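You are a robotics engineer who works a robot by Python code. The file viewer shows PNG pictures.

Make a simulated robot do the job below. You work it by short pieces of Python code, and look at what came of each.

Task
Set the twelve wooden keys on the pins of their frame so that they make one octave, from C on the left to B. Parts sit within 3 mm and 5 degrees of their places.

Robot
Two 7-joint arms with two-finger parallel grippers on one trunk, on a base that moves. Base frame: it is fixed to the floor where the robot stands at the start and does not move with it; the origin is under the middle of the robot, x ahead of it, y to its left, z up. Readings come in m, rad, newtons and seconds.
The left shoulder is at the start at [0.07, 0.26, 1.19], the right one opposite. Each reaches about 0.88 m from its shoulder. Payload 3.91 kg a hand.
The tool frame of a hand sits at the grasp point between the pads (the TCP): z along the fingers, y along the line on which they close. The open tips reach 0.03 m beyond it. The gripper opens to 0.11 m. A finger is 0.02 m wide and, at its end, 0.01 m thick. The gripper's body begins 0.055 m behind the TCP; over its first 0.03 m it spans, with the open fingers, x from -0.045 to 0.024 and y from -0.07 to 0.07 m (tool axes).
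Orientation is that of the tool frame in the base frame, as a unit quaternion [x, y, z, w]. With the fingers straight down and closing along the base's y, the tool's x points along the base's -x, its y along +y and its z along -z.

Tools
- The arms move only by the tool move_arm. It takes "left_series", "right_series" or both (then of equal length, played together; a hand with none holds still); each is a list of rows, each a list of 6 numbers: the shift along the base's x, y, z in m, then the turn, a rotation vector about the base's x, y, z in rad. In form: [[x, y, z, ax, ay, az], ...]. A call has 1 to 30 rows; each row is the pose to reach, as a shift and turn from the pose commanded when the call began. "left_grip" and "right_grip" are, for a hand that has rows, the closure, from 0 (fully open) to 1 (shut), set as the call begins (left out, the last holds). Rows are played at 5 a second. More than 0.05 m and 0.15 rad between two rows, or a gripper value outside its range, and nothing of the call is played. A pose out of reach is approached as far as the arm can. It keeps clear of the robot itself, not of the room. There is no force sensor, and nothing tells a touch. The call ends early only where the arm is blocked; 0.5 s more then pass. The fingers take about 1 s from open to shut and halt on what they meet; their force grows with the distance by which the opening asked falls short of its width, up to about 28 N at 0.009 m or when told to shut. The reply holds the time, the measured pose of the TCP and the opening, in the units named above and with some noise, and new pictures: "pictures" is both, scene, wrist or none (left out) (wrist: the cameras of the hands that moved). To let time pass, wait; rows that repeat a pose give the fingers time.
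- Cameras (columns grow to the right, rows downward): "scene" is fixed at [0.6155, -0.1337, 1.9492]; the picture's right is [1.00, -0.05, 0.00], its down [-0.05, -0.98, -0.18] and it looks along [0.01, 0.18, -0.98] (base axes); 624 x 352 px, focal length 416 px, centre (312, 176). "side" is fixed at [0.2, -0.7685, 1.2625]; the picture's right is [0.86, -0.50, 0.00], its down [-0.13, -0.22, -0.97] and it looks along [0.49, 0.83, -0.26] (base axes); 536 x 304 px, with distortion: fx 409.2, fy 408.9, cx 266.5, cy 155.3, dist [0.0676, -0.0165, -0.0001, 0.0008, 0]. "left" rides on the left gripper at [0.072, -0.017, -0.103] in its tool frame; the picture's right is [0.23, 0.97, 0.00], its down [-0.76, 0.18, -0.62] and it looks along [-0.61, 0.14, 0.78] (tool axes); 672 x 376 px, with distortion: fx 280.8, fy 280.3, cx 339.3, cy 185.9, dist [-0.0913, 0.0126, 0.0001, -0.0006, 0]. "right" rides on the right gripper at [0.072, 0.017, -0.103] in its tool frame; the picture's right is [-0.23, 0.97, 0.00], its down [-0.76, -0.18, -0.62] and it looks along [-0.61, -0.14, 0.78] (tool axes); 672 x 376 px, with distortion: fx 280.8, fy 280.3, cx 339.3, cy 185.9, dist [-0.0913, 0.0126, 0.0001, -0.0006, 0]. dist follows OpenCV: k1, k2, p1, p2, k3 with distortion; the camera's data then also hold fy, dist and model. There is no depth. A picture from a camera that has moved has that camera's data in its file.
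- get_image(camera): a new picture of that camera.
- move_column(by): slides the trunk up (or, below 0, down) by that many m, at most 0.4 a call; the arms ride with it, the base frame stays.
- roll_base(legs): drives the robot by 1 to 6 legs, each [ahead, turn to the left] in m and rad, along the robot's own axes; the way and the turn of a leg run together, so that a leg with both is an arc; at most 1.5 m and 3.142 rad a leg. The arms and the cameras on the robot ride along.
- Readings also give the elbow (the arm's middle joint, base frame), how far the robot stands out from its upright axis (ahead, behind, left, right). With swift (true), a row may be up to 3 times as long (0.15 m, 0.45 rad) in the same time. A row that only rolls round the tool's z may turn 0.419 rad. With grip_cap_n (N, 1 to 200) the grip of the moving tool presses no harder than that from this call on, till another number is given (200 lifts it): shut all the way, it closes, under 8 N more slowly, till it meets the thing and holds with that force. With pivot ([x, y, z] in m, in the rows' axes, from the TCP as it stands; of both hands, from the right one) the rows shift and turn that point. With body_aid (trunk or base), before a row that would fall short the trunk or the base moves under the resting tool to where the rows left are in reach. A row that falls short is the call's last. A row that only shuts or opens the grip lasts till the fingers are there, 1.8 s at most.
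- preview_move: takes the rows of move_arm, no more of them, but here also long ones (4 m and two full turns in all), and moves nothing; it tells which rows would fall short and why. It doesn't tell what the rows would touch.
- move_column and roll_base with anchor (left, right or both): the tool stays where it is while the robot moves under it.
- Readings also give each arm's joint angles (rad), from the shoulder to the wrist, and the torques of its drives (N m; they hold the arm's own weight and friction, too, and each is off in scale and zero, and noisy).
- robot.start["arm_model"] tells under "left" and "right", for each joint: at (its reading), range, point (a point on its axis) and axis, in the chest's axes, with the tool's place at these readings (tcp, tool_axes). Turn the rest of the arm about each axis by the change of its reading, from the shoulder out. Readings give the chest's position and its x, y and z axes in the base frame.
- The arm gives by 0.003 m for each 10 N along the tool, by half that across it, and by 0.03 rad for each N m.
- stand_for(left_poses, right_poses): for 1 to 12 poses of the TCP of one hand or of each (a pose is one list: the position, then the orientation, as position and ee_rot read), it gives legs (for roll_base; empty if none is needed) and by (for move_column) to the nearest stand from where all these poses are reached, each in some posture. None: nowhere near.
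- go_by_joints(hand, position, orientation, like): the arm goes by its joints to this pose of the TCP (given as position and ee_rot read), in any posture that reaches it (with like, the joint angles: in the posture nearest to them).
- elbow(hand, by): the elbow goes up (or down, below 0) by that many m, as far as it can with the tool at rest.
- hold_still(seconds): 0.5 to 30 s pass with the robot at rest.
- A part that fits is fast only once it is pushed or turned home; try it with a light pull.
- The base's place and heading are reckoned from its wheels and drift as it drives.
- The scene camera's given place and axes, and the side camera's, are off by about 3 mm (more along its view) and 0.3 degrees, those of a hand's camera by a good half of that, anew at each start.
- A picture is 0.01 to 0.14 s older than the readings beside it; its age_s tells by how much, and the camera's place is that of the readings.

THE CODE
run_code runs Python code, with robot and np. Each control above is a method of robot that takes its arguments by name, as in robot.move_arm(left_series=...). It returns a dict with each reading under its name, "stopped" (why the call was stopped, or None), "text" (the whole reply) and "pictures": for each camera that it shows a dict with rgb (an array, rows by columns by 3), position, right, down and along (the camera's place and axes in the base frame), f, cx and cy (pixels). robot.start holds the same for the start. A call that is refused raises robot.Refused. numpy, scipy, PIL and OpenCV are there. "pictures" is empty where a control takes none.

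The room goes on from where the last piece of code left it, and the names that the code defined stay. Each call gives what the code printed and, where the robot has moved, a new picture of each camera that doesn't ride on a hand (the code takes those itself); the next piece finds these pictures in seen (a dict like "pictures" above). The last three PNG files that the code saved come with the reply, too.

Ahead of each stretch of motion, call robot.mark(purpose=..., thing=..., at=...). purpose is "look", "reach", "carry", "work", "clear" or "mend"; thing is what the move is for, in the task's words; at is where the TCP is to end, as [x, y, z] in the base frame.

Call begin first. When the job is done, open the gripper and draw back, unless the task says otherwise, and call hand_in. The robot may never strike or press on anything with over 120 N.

Request:
begin()

```text
The code runs in /workdir/runs/start0.
clock: 0.0
left_position: [0.5669, 0.283, 1.2012]
left_ee_rot: [0.0, 1.0, 0.0, 0.0]
left_grip_width: 0.1099
left_joint angles: [2.388, 0.356, -2.262, 1.339, -1.459, 0.805, 2.325]
left_joint torques: [13.64, -0.94, 6.0, -1.33, 0.12, 0.14, 0.11]
left_elbow: [0.3332, 0.3712, 1.4414]
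right_position: [0.3518, -0.1609, 1.1403]
right_ee_rot: [0.001, 1.0, 0.001, -0.001]
right_grip_width: 0.1101
right_joint angles: [2.19, 0.487, -1.447, 2.358, -1.438, 0.672, -2.758]
right_joint torques: [13.95, -1.1, 4.83, -4.08, -0.15, 0.15, -0.06]
right_elbow: [0.3513, -0.4124, 1.3975]
trunk travel left (down, up): [-0.7, 0.24]
robot x, y, heading: [-0.0004, 0.0009, 0.003]
stands out: [0.621, 0.284, 0.454, 0.476]
chest position: [0.0002, -0.0001, 1.1894]
chest axes: [[1.0, 0.0, -0.0002], [0.0, 1.0, 0.0], [0.0002, 0.0, 1.0]]
at 0 s; pictures: scene, side
```

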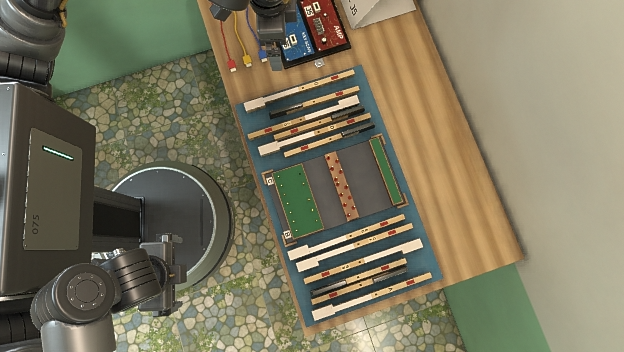

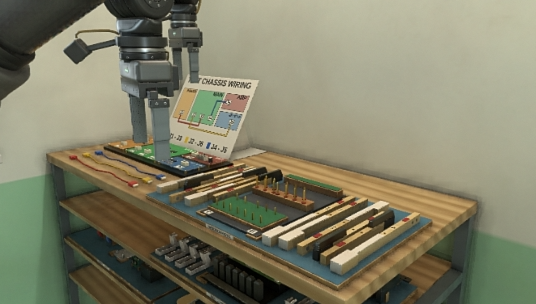

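```python
from PIL import Image
import cv2, json
print(robot.start.keys())
for k,v in robot.start.items():
    if k not in('pictures','text'): print(k, v)
P={}
for c in ['scene','side','left','right']:
    r=robot.get_image(camera=c)
    p=r['pictures'][c]; P[c]=p
    print(c,{k:v for k,v in p.items() if k!='rgb'})
im=Image.fromarray(P['scene']['rgb']).crop((220,50,460,340)).resize((1200,1450),Image.LANCZOS); im.save('a.png')
im=Image.fromarray(P['side']['rgb']).crop((130,140,450,300)).resize((1600,800),Image.LANCZOS); im.save('b.png')
Image.fromarray(np.vstack([P['left']['rgb'],P['right']['rgb']])).resize((1344,1504),Image.LANCZOS).save('c.png')
```

```text
dict_keys(['stopped', 'text', 'clock', 'left_position', 'left_ee_rot', 'left_grip_width', 'left_joint angles', 'left_joint torques', 'left_elbow', 'right_position', 'right_ee_rot', 'right_grip_width', 'right_joint angles', 'right_joint torques', 'right_elbow', 'trunk travel left (down, up)', 'robot x, y, heading', 'stands out', 'chest position', 'chest axes', 'pictures', 'arm_model'])
stopped None
clock 0.0
left_position [0.5669, 0.283, 1.2012]
left_ee_rot [0.0, 1.0, 0.0, 0.0]
left_grip_width 0.1099
left_joint angles [2.388, 0.356, -2.262, 1.339, -1.459, 0.805, 2.325]
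left_joint torques [13.64, -0.94, 6.0, -1.33, 0.12, 0.14, 0.11]
left_elbow [0.3332, 0.3712, 1.4414]
right_position [0.3518, -0.1609, 1.1403]
right_ee_rot [0.001, 1.0, 0.001, -0.001]
right_grip_width 0.1101
right_joint angles [2.19, 0.487, -1.447, 2.358, -1.438, 0.672, -2.758]
right_joint torques [13.95, -1.1, 4.83, -4.08, -0.15, 0.15, -0.06]
right_elbow [0.3513, -0.4124, 1.3975]
trunk travel left (down, up) [-0.7, 0.24]
robot x, y, heading [-0.0004, 0.0009, 0.003]
stands out [0.621, 0.284, 0.454, 0.476]
chest position [0.0002, -0.0001, 1.1894]
chest axes [[1.0, 0.0, -0.0002], [0.0, 1.0, 0.0], [0.0002, 0.0, 1.0]]
arm_model {'left': {'at': [2.38813, 0.3564, -2.26264, 1.33814, -1.45997, 0.8046, 2.32408], 'range': [[-1.15192, 2.96706], [-0.40143, 2.56563], [-2.56563, 2.56563], [0.03491, 2.51327], [-1.46608, 1.46608], [-2.00713, 2.00713], [-3.00197, 3.00197]], 'point': [[0.0698, 0.1878, 0.0001], [0.0698, 0.2601, 0.0001], [0.1426, 0.2997, 0.0777], [0.3325, 0.3698, 0.2513], [0.5281, 0.2412, 0.2559], [0.5663, 0.2819, 0.2021], [0.5664, 0.2819, 0.1471]], 'axis': [[0.0, -1.0, 0.0], [-0.7294, 0.0, 0.6841], [-0.6411, -0.3489, -0.6836], [0.4094, 0.5979, -0.6891], [-0.4742, -0.5059, -0.7206], [-0.7294, 0.6841, -0.0003], [-0.0003, 0.0001, 1.0]], 'slides': [False, False, False, False, False, False, False], 'tcp': [0.5664, 0.2819, 0.0121], 'tool_axes': [[-1.0, 0.0001, -0.0003], [0.0001, 1.0, -0.0001], [0.0003, -0.0001, -1.0]]}, 'right': {'at': [2.18986, 0.48625, -1.4474, 2.35777, -1.43763, 0.6723, -2.75832], 'range': [[-1.15192, 2.96706], [-0.40143, 2.56563], [-2.56563, 2.56563], [0.03491, 2.51327], [-1.46608, 1.46608], [-2.00713, 2.00713], [-3.00197, 3.00197]], 'point': [[0.0698, -0.1878, 0.0001], [0.0698, -0.2602, 0.0001], [0.1515, -0.3132, 0.0583], [0.3517, -0.4098, 0.2057], [0.306, -0.1802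, 0.2013], [0.3509, -0.162, 0.1407], [0.3509, -0.1619, 0.0857]], 'axis': [[0.0, -1.0, 0.0], [0.5804, 0.0, -0.8143], [0.72, -0.4673, 0.5131], [-0.6229, -0.1089, 0.7747], [0.7251, 0.2914, 0.6239], [-0.3738, 0.9275, 0.0012], [0.0009, 0.0017, -1.0]], 'slides': [False, False, False, False, False, False, False], 'tcp': [0.3511, -0.1617, -0.0493], 'tool_axes': [[-1.0, 0.0001, -0.0009], [0.0001, 1.0, 0.0017], [0.0009, 0.0017, -1.0]]}}
scene {'position': array([ 0.6155, -0.1337,  1.9492]), 'right': array([ 0.9987, -0.0512,  0.    ]), 'down': array([-0.0504, -0.983 , -0.1764]), 'along': array([ 0.009 ,  0.1761, -0.9843]), 'f': 416.1, 'cx': 312.0, 'cy': 176.0, 'age_s': 0.098}
side {'position': array([ 0.2   , -0.7685,  1.2625]), 'right': array([ 0.8635, -0.5043,  0.    ]), 'down': array([-0.1295, -0.2217, -0.9665]), 'along': array([ 0.4874,  0.8346, -0.2568]), 'f': 409.2, 'cx': 266.5, 'cy': 155.3, 'fy': 408.9, 'dist': array([ 0.0676, -0.0165, -0.0001,  0.0008,  0.    ]), 'model': 'radial', 'age_s': 0.078}
left {'position': array([0.4948, 0.2637, 1.3059]), 'right': array([-0.2282,  0.9736,  0.    ]), 'down': array([0.7609, 0.1784, 0.6239]), 'along': array([ 0.6075,  0.1424, -0.7815]), 'f': 280.8, 'cx': 339.3, 'cy': 185.9, 'fy': 280.3, 'dist': array([-0.0913,  0.0126,  0.0001, -0.0006,  0.    ]), 'model': 'radial', 'age_s': 0.033}
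right {'position': array([ 0.2789, -0.1421,  1.2425]), 'right': array([2.278e-01, 9.737e-01, 8.000e-04]), 'down': array([ 0.7612, -0.1787,  0.6233]), 'along': array([ 0.6071, -0.1414, -0.782 ]), 'f': 280.8, 'cx': 339.3, 'cy': 185.9, 'fy': 280.3, 'dist': array([-0.0913,  0.0126,  0.0001, -0.0006,  0.    ]), 'model': 'radial', 'age_s': 0.042}
at 0 s; pictures: a.png, b.png, c.png
```

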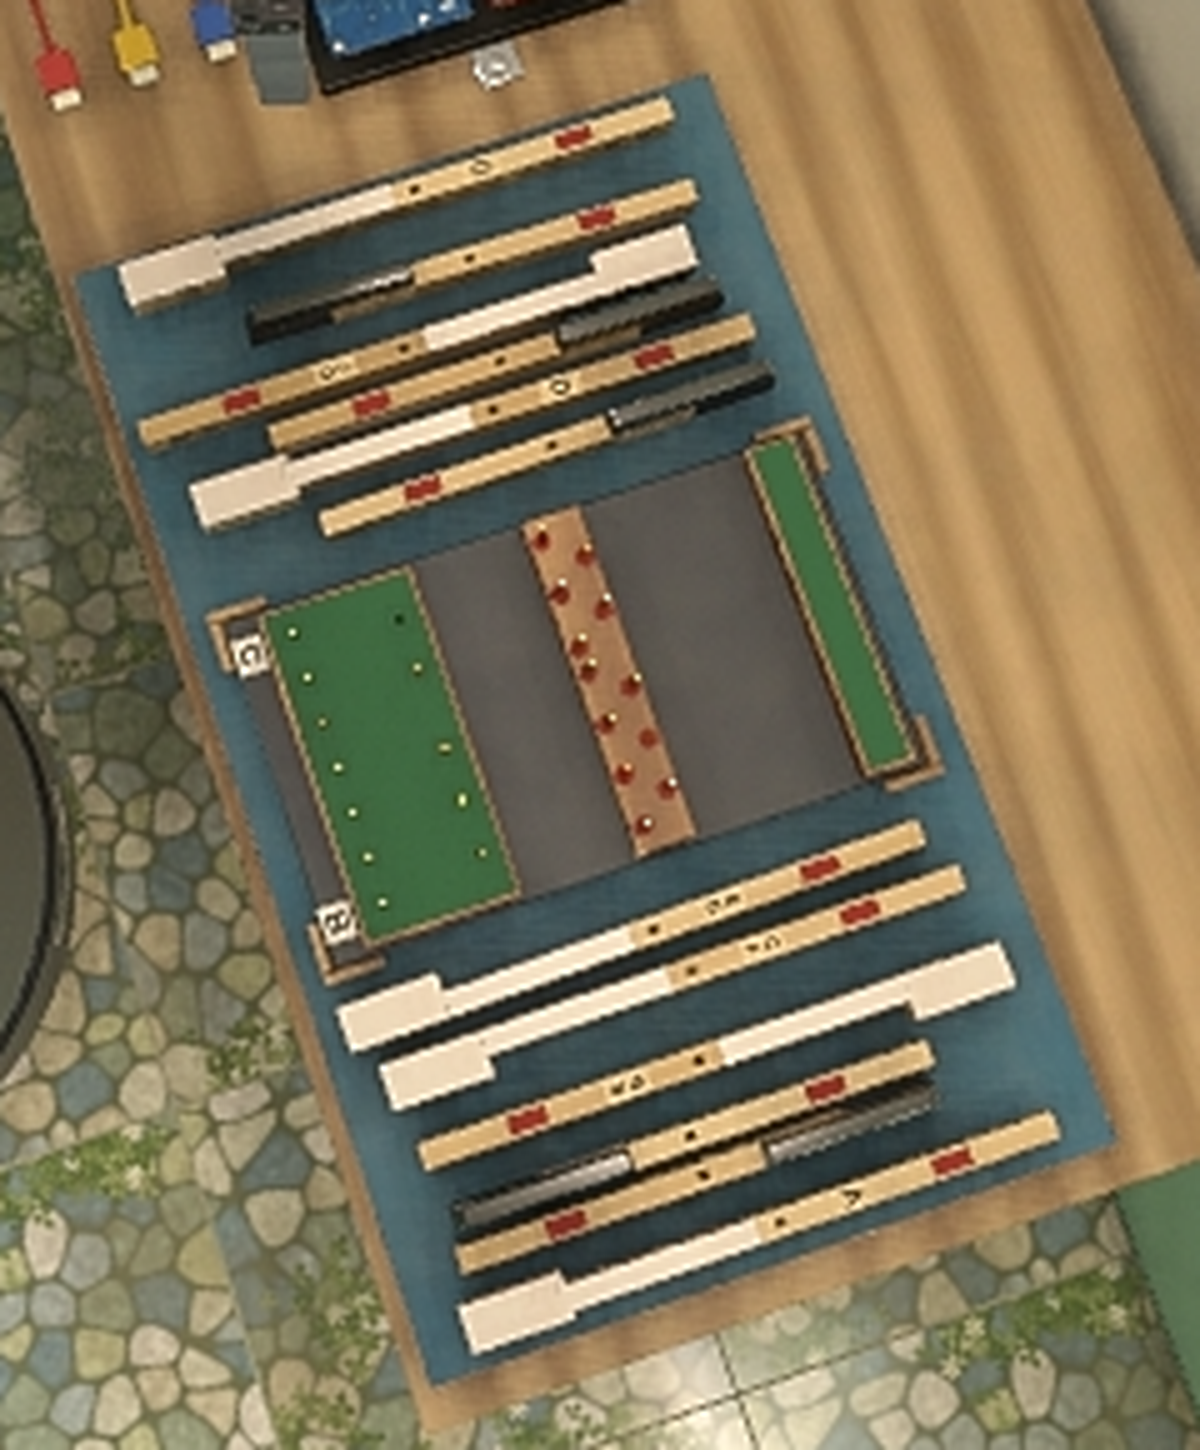

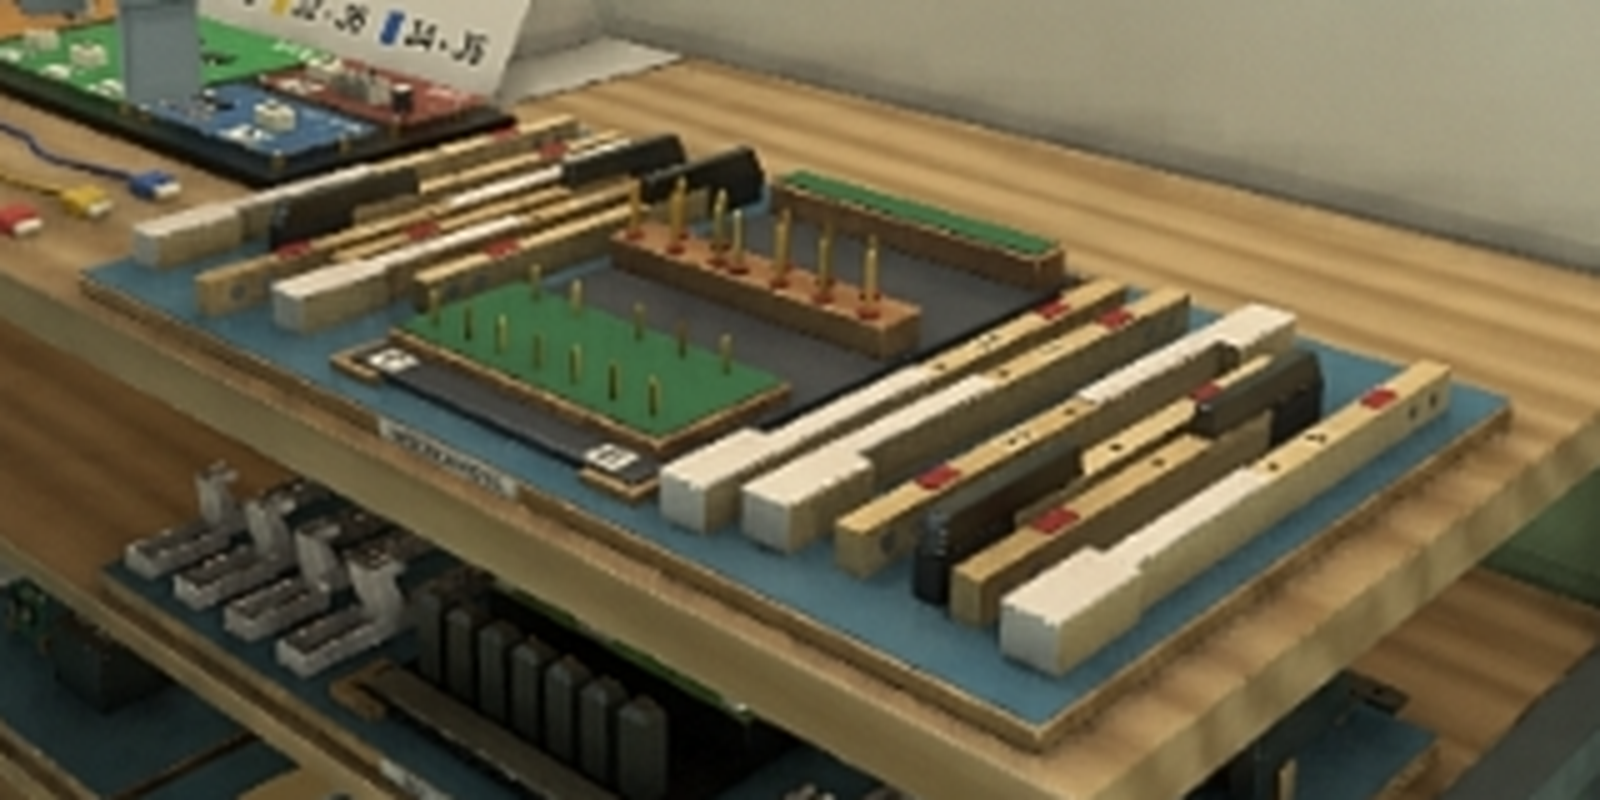

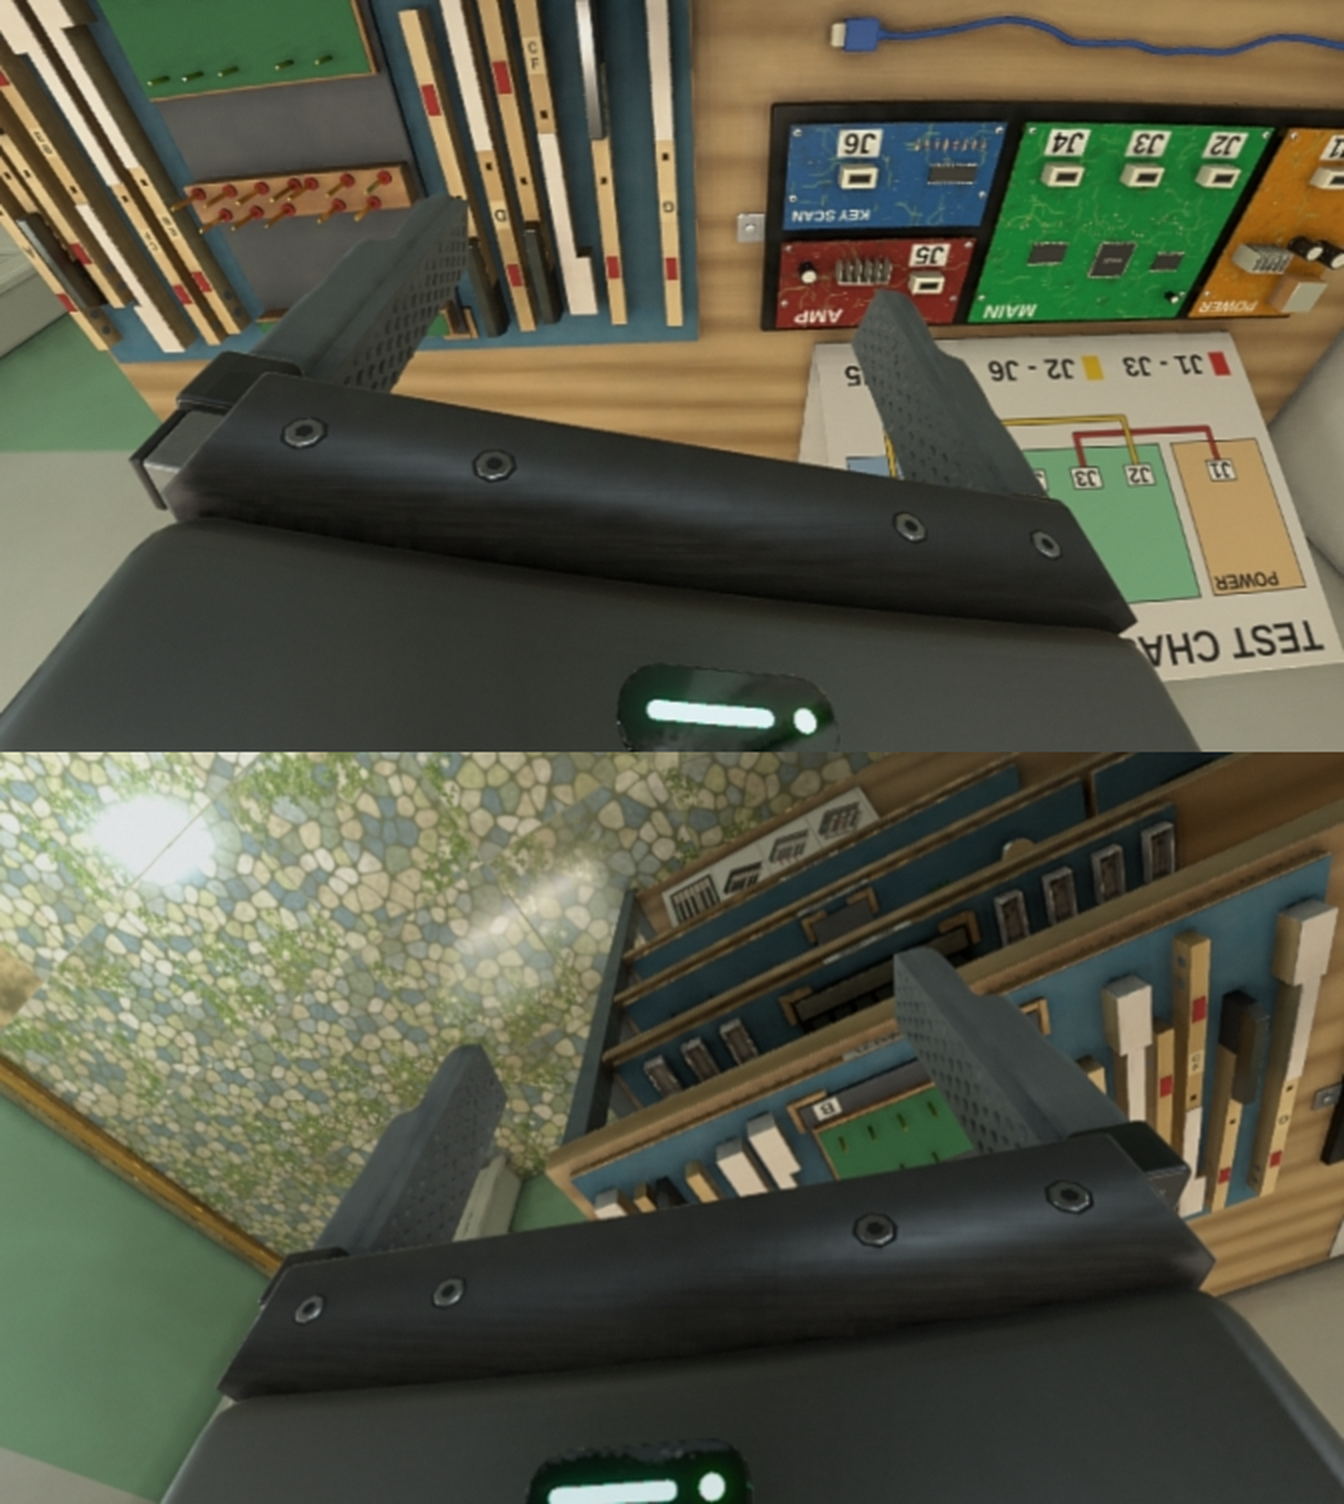

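```python
from scipy.spatial.transform import Rotation as Rot
from scipy.optimize import least_squares
def Kd(p):
    K=np.array([[p['f'],0,p['cx']],[0,p.get('fy',p['f']),p['cy']],[0,0,1.]])
    d=np.array(p.get('dist',np.zeros(5)),float)
    return K,d
def Rc(p):
    R=np.array([p['right'],p['down'],p['along']],float)
    u,s,vt=np.linalg.svd(R); return u@vt
def proj(p,X):
    X=np.atleast_2d(np.array(X,float)); K,d=Kd(p)
    Y=(X-np.array(p['position']))@Rc(p).T
    x=Y[:,0]/Y[:,2]; y=Y[:,1]/Y[:,2]; r2=x*x+y*y
    f=1+d[0]*r2+d[1]*r2**2+d[4]*r2**3
    xd=x*f+2*d[2]*x*y+d[3]*(r2+2*x*x); yd=y*f+d[2]*(r2+2*y*y)+2*d[3]*x*y
    return np.c_[K[0,0]*xd+K[0,2],K[1,1]*yd+K[1,2]]
def ray(p,uv):
    K,d=Kd(p)
    n=cv2.undistortPointsIter(np.array(uv,float).reshape(-1,1,2),K,d,None,None,(3,50,1e-10)).reshape(-1,2)
    v=np.c_[n,np.ones(len(n))]@Rc(p)
    return v/np.linalg.norm(v,axis=1)[:,None]
def back(p,uv,z):
    v=ray(p,uv); o=np.array(p['position'])
    return o+v*((z-o[2])/v[:,2])[:,None]
def tri(obs):
    A=np.zeros((3,3));b=np.zeros(3)
    for p,uv in obs:
        v=ray(p,uv)[0];M=np.eye(3)-np.outer(v,v);A+=M;b+=M@np.array(p['position'])
    X=np.linalg.solve(A,b)
    return X,[np.round(proj(p,X)[0]-np.array(uv),2) for p,uv in obs]
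def shot(c,n=6):
    L=[robot.get_image(camera=c)['pictures'][c] for i in range(n)]
    p=dict(L[0]); p['rgb']=np.mean([q['rgb'].astype(float) for q in L],0).round().astype(np.uint8)
    for k in('position','right','down','along'): p[k]=np.mean([q[k] for q in L],0)
    p['spread']=np.std([q['position'] for q in L],0)
    return p
from PIL import ImageDraw
def crop(p,box,s,name=None,pts=None,grid=10,gain=1.0):
    x0,y0,x1,y1=box
    a=p['rgb'][y0:y1,x0:x1]
    if gain!=1: a=(255*(a/255.)**(1/gain)).astype(np.uint8)
    im=Image.fromarray(a).resize((a.shape[1]*s,a.shape[0]*s),Image.BICUBIC)
    d=ImageDraw.Draw(im)
    if grid:
        for x in range((x0//grid+1)*grid,x1,grid):
            X=(x-x0+.5)*s; d.line([X,0,X,8],fill=(255,255,0)); d.text((X+2,8),str(x),fill=(255,255,0))
        for y in range((y0//grid+1)*grid,y1,grid):
            Y=(y-y0+.5)*s; d.line([0,Y,8,Y],fill=(255,255,0)); d.text((10,Y-5),str(y),fill=(255,255,0))
    if pts is not None:
        for u,v in pts:
            X=(u-x0+.5)*s;Y=(v-y0+.5)*s; d.line([X-4,Y,X+4,Y],fill=(0,255,255)); d.line([X,Y-4,X,Y+4],fill=(0,255,255))
    if name: im.save(name)
    return im
np.set_printoptions(precision=4,suppress=True,linewidth=160)
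P0={c:shot(c,10) for c in ['scene','side','left','right']}
for c in P0: print(c,P0[c]['spread'])
crop(P0['scene'],(255,125,415,255),10,'a.png')
crop(P0['side'],(190,165,350,245),10,'b.png')
crop(P0['left'],(0,0,360,190),5,'c.png',grid=20)
```

```text
scene [0. 0. 0.]
side [0. 0. 0.]
left [0. 0. 0.]
right [0. 0. 0.]
at 0 s; pictures: a.png, b.png, c.png
```

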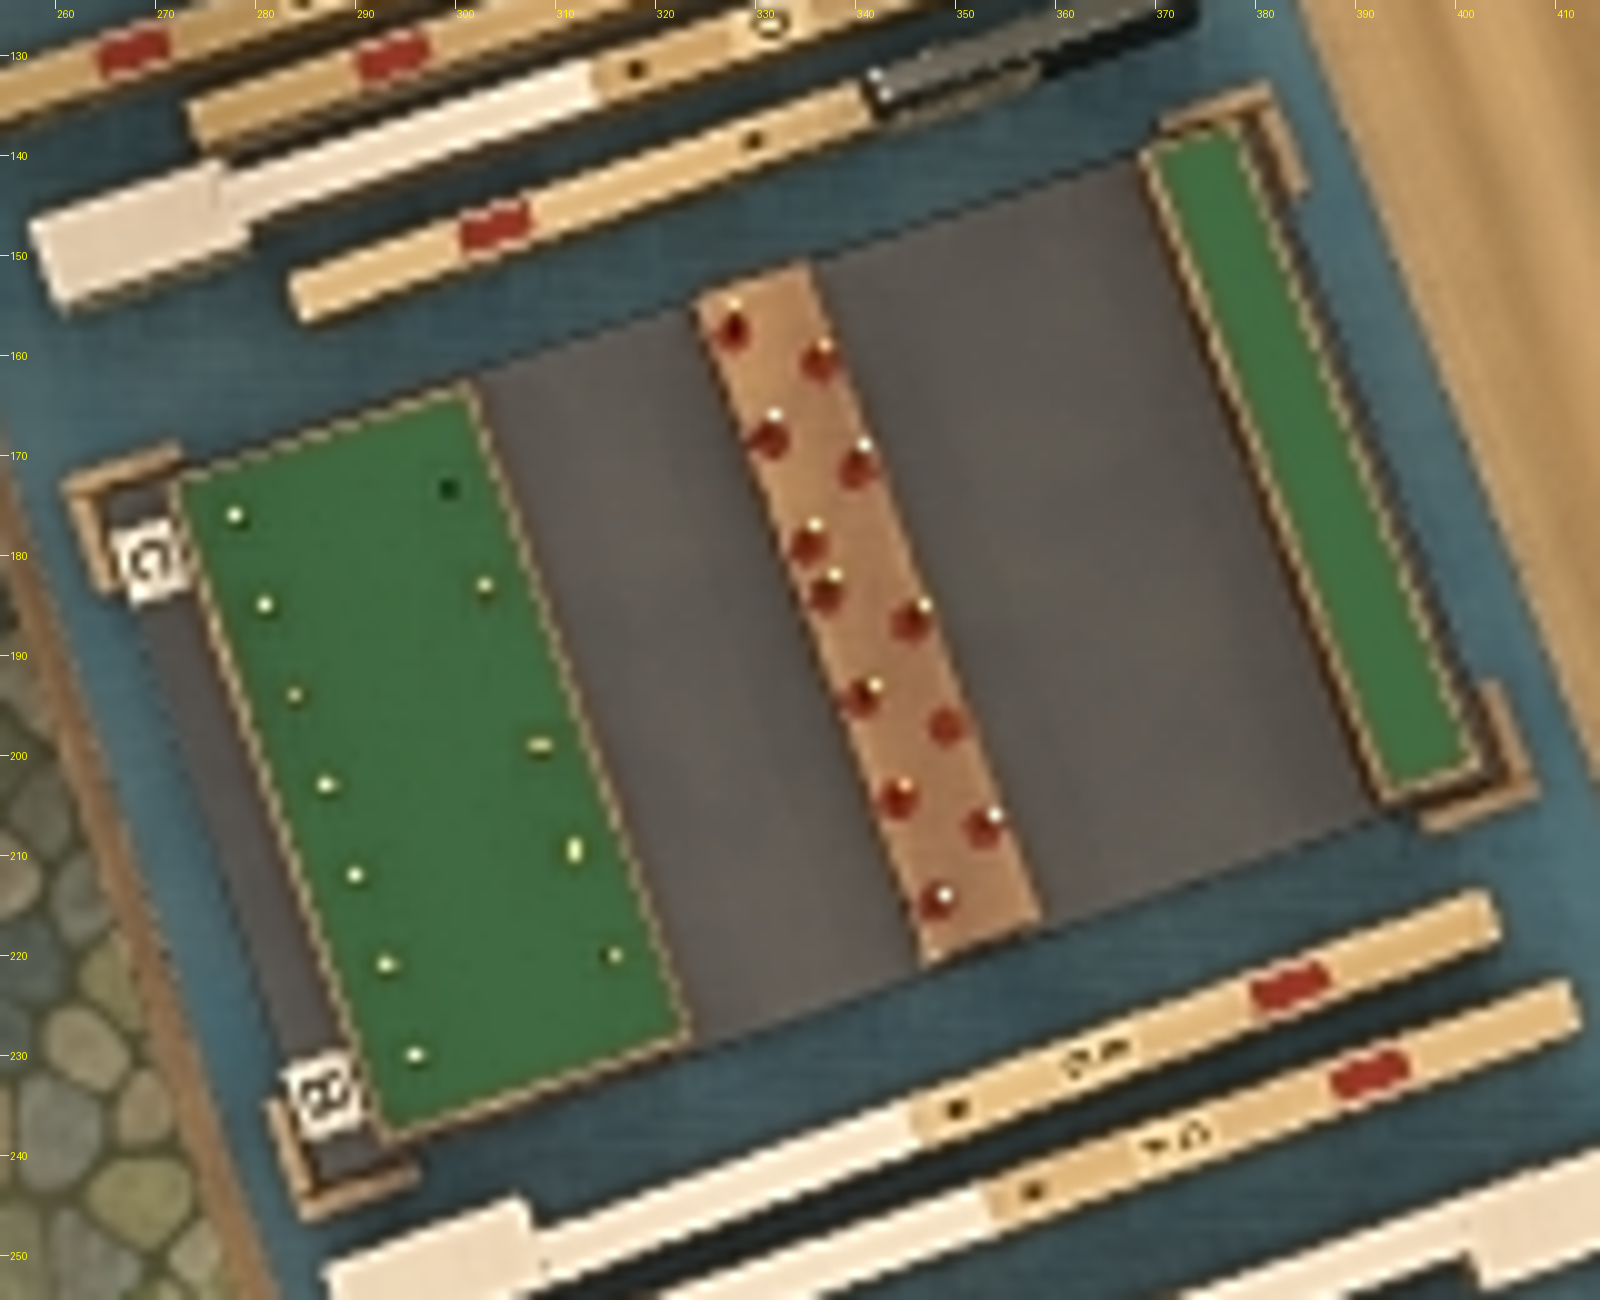

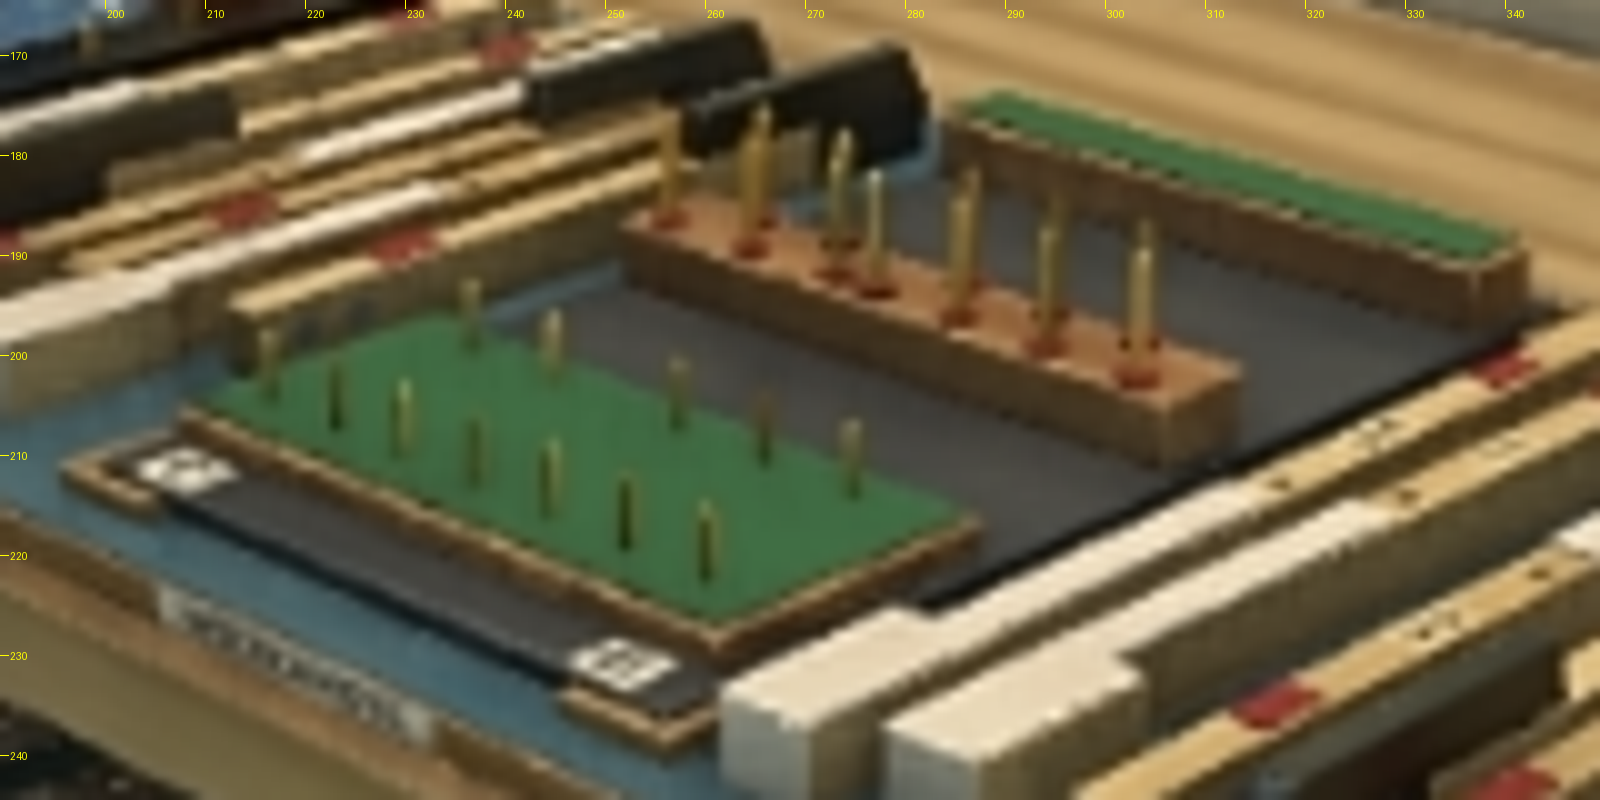

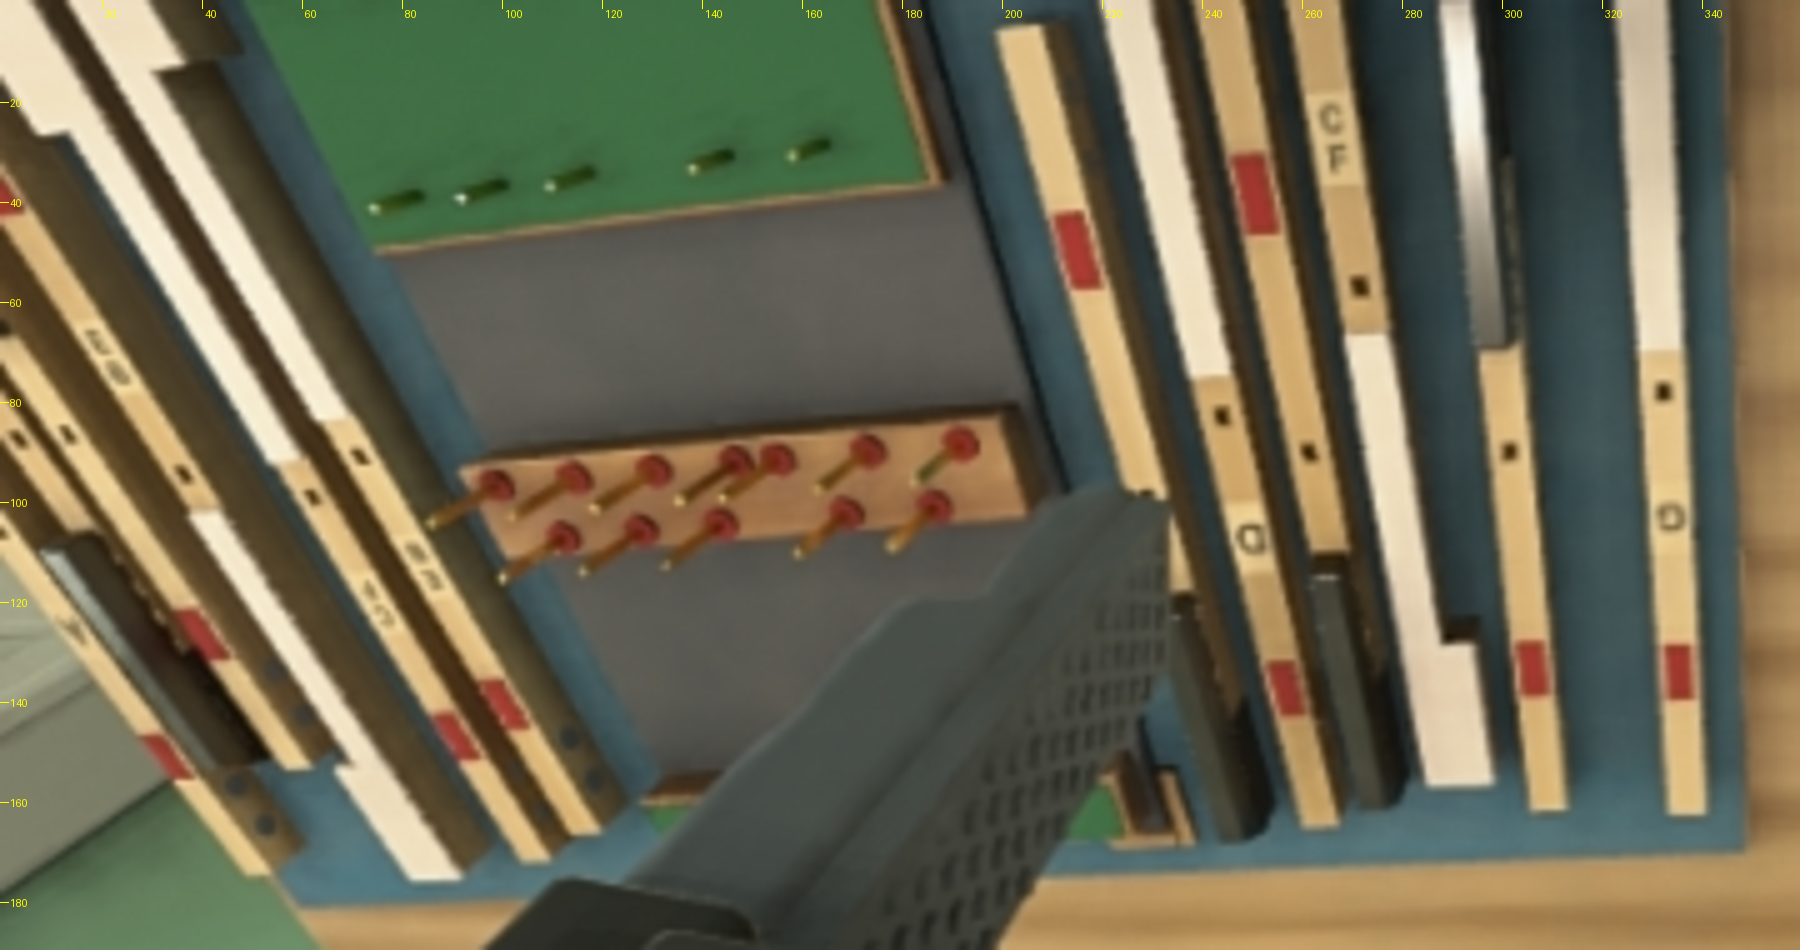

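```python
sc=[(327.9,157.4),(331.5,168.3),(335.3,179.0),(337.2,183.9),(340.8,194.2),(344.4,204.4),(348.2,214.6),(336.4,160.6),(340.1,171.2),(345.5,186.5),(349.0,197.0),(352.7,207.3)]
lf=[(191.3,87.8),(172.8,89.4),(154.7,90.9),(146.1,91.6),(129.9,93.1),(114.0,94.6),(98.3,96.1),(186.1,100.7),(168.2,102.2),(143.1,104.2),(127.0,105.5),(111.6,107.0)]
sd=[(256.1,185.9),(264.1,188.8),(272.8,191.5),(276.8,192.9),(285.0,195.8),(293.6,198.8),(302.8,201.9)]
sc=[(a-.4,b-.4) for a,b in sc]
S,L_,D_=P0['scene'],P0['left'],P0['side']
for i in range(12):
    o=[(S,sc[i]),(L_,lf[i])]
    print(i,tri(o), tri(o+[(D_,sd[i])]) if i<7 else '')
def T(name,*o): print(name,tri(list(o)))
T('tipB',(L_,(85.8,103.5)),(D_,(303.2,189.0)),(S,(348.6,213.6)))
T('tipF',(L_,(135.2,99.2)),(D_,(276.6,181.3)),(S,(337.6,181.6)))
T('frontBtip',(D_,(259.6,214.5)),(S,(295.6,229.6)))
T('frontCtip',(D_,(216,197)),(S,(277.6,175.6)))
T('A#tip',(D_,(274.4,206.2)),(S,(315.6,219.6)),(L_,(74.2,40.8)))
T('A#base',(D_,(274.4,213.8)),(L_,(83.,38.6)))
T('holeEB',(D_,(317.2,212.6)),(S,(349.8,235.0)),(L_,(71.2,90.5)))
T('holeCF',(D_,(329.8,213.8)),(S,(357.4,243.2)),(L_,(61.8,98.6)))
T('holeD',(S,(317.7,130.9)),(L_,(243.6,82.3)))
T('feltcorner',(S,(322.8,228.4)),(L_,(74.2,49.8)),(D_,(287.2,216.2)))
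crop(P0['scene'],(230,55,400,175),10,'a.png')
crop(P0['scene'],(275,205,450,335),10,'b.png')
crop(P0['side'],(250,185,440,295),9,'c.png',gain=1.4)
```

```text
0 (array([0.6654, 0.0946, 0.9302]), [array([-0.27,  0.18]), array([0.29, 0.57])]) (array([0.6685, 0.0928, 0.9232]), [array([0.89, 1.41]), array([1.27, 0.69]), array([-1.39, -0.43])])
1 (array([0.6734, 0.0669, 0.9284]), [array([-0.1 ,  0.06]), array([0.11, 0.2 ])]) (array([0.6762, 0.0651, 0.9224]), [array([0.95, 1.19]), array([0.98, 0.35]), array([-1.31, -0.38])])
2 (array([0.6813, 0.0396, 0.9272]), [array([-0.09,  0.06]), array([0.1 , 0.18])]) (array([0.6842, 0.0375, 0.9222]), [array([1.  , 1.15]), array([0.76, 0.55]), array([-1.52, -0.25])])
3 (array([0.685 , 0.0268, 0.9273]), [array([-0.18,  0.12]), array([0.2 , 0.36])]) (array([0.6878, 0.0246, 0.9221]), [array([0.88, 1.25]), array([0.98, 0.63]), array([-1.47, -0.31])])
4 (array([0.6926, 0.0009, 0.9259]), [array([-0.13,  0.08]), array([0.14, 0.25])]) (array([ 0.6951, -0.0012,  0.9215]), [array([0.81, 1.09]), array([0.81, 0.51]), array([-1.35, -0.25])])
5 (array([ 0.6999, -0.0249,  0.9252]), [array([-0.12,  0.07]), array([0.13, 0.23])]) (array([ 0.7023, -0.027 ,  0.9211]), [array([0.78, 1.07]), array([0.8 , 0.46]), array([-1.33, -0.24])])
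6 (array([ 0.7074, -0.0506,  0.9249]), [array([-0.22,  0.13]), array([0.24, 0.4 ])]) (array([ 0.7099, -0.053 ,  0.9207]), [array([0.71, 1.19]), array([0.95, 0.62]), array([-1.41, -0.25])])
7 (array([0.6864, 0.0854, 0.9297]), [array([-0.21,  0.16]), array([0.24, 0.43])]) 
8 (array([0.6943, 0.0583, 0.9289]), [array([-0.13,  0.09]), array([0.15, 0.26])]) 
9 (array([0.7054, 0.0192, 0.9279]), [array([-0.1 ,  0.07]), array([0.11, 0.19])]) 
10 (array([ 0.7127, -0.0071,  0.9269]), [array([ 0.01, -0.  ]), array([-0.01, -0.01])]) 
11 (array([ 0.7202, -0.0329,  0.9261]), [array([ 0.05, -0.03]), array([-0.06, -0.09])]) 
tipB (array([ 0.7096, -0.0529,  0.9504]), [array([-0.2 ,  1.07]), array([-1.67,  0.35]), array([0.85, 0.73])])
tipF (array([0.6877, 0.0251, 0.9511]), [array([0.85, 0.78]), array([-1.35, -0.2 ]), array([0.75, 1.11])])
frontBtip (array([ 0.5806, -0.0829,  0.9282]), [array([-1.39, -0.08]), array([1.04, 0.55])])
frontCtip (array([0.5422, 0.0527, 0.9298]), [array([-1.36, -0.15]), array([1.14, 0.51])])
A#tip (array([ 0.6298, -0.0614,  0.929 ]), [array([-1.17, -0.09]), array([0.73, 0.63]), array([0.31, 0.35])])
A#base (array([ 0.6311, -0.0633,  0.9113]), [array([-0.21,  0.14]), array([-0.15,  0.37])])
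holeEB (array([ 0.7128, -0.1033,  0.9121]), [array([-1.49, -0.18]), array([0.95, 1.01]), array([0.55, 0.2 ])])
holeCF (array([ 0.7301, -0.1242,  0.9128]), [array([-1.74,  0.06]), array([0.97, 1.  ]), array([0.27, 0.52])])
holeD (array([0.6448, 0.1651, 0.9252]), [array([-0.22,  0.17]), array([0.24, 0.49])])
feltcorner (array([ 0.6484, -0.0825,  0.9095]), [array([1.41, 0.53]), array([-0.32, -0.57]), array([-1.5 , -0.04])])
at 0 s; pictures: a.png, b.png, c.png
```

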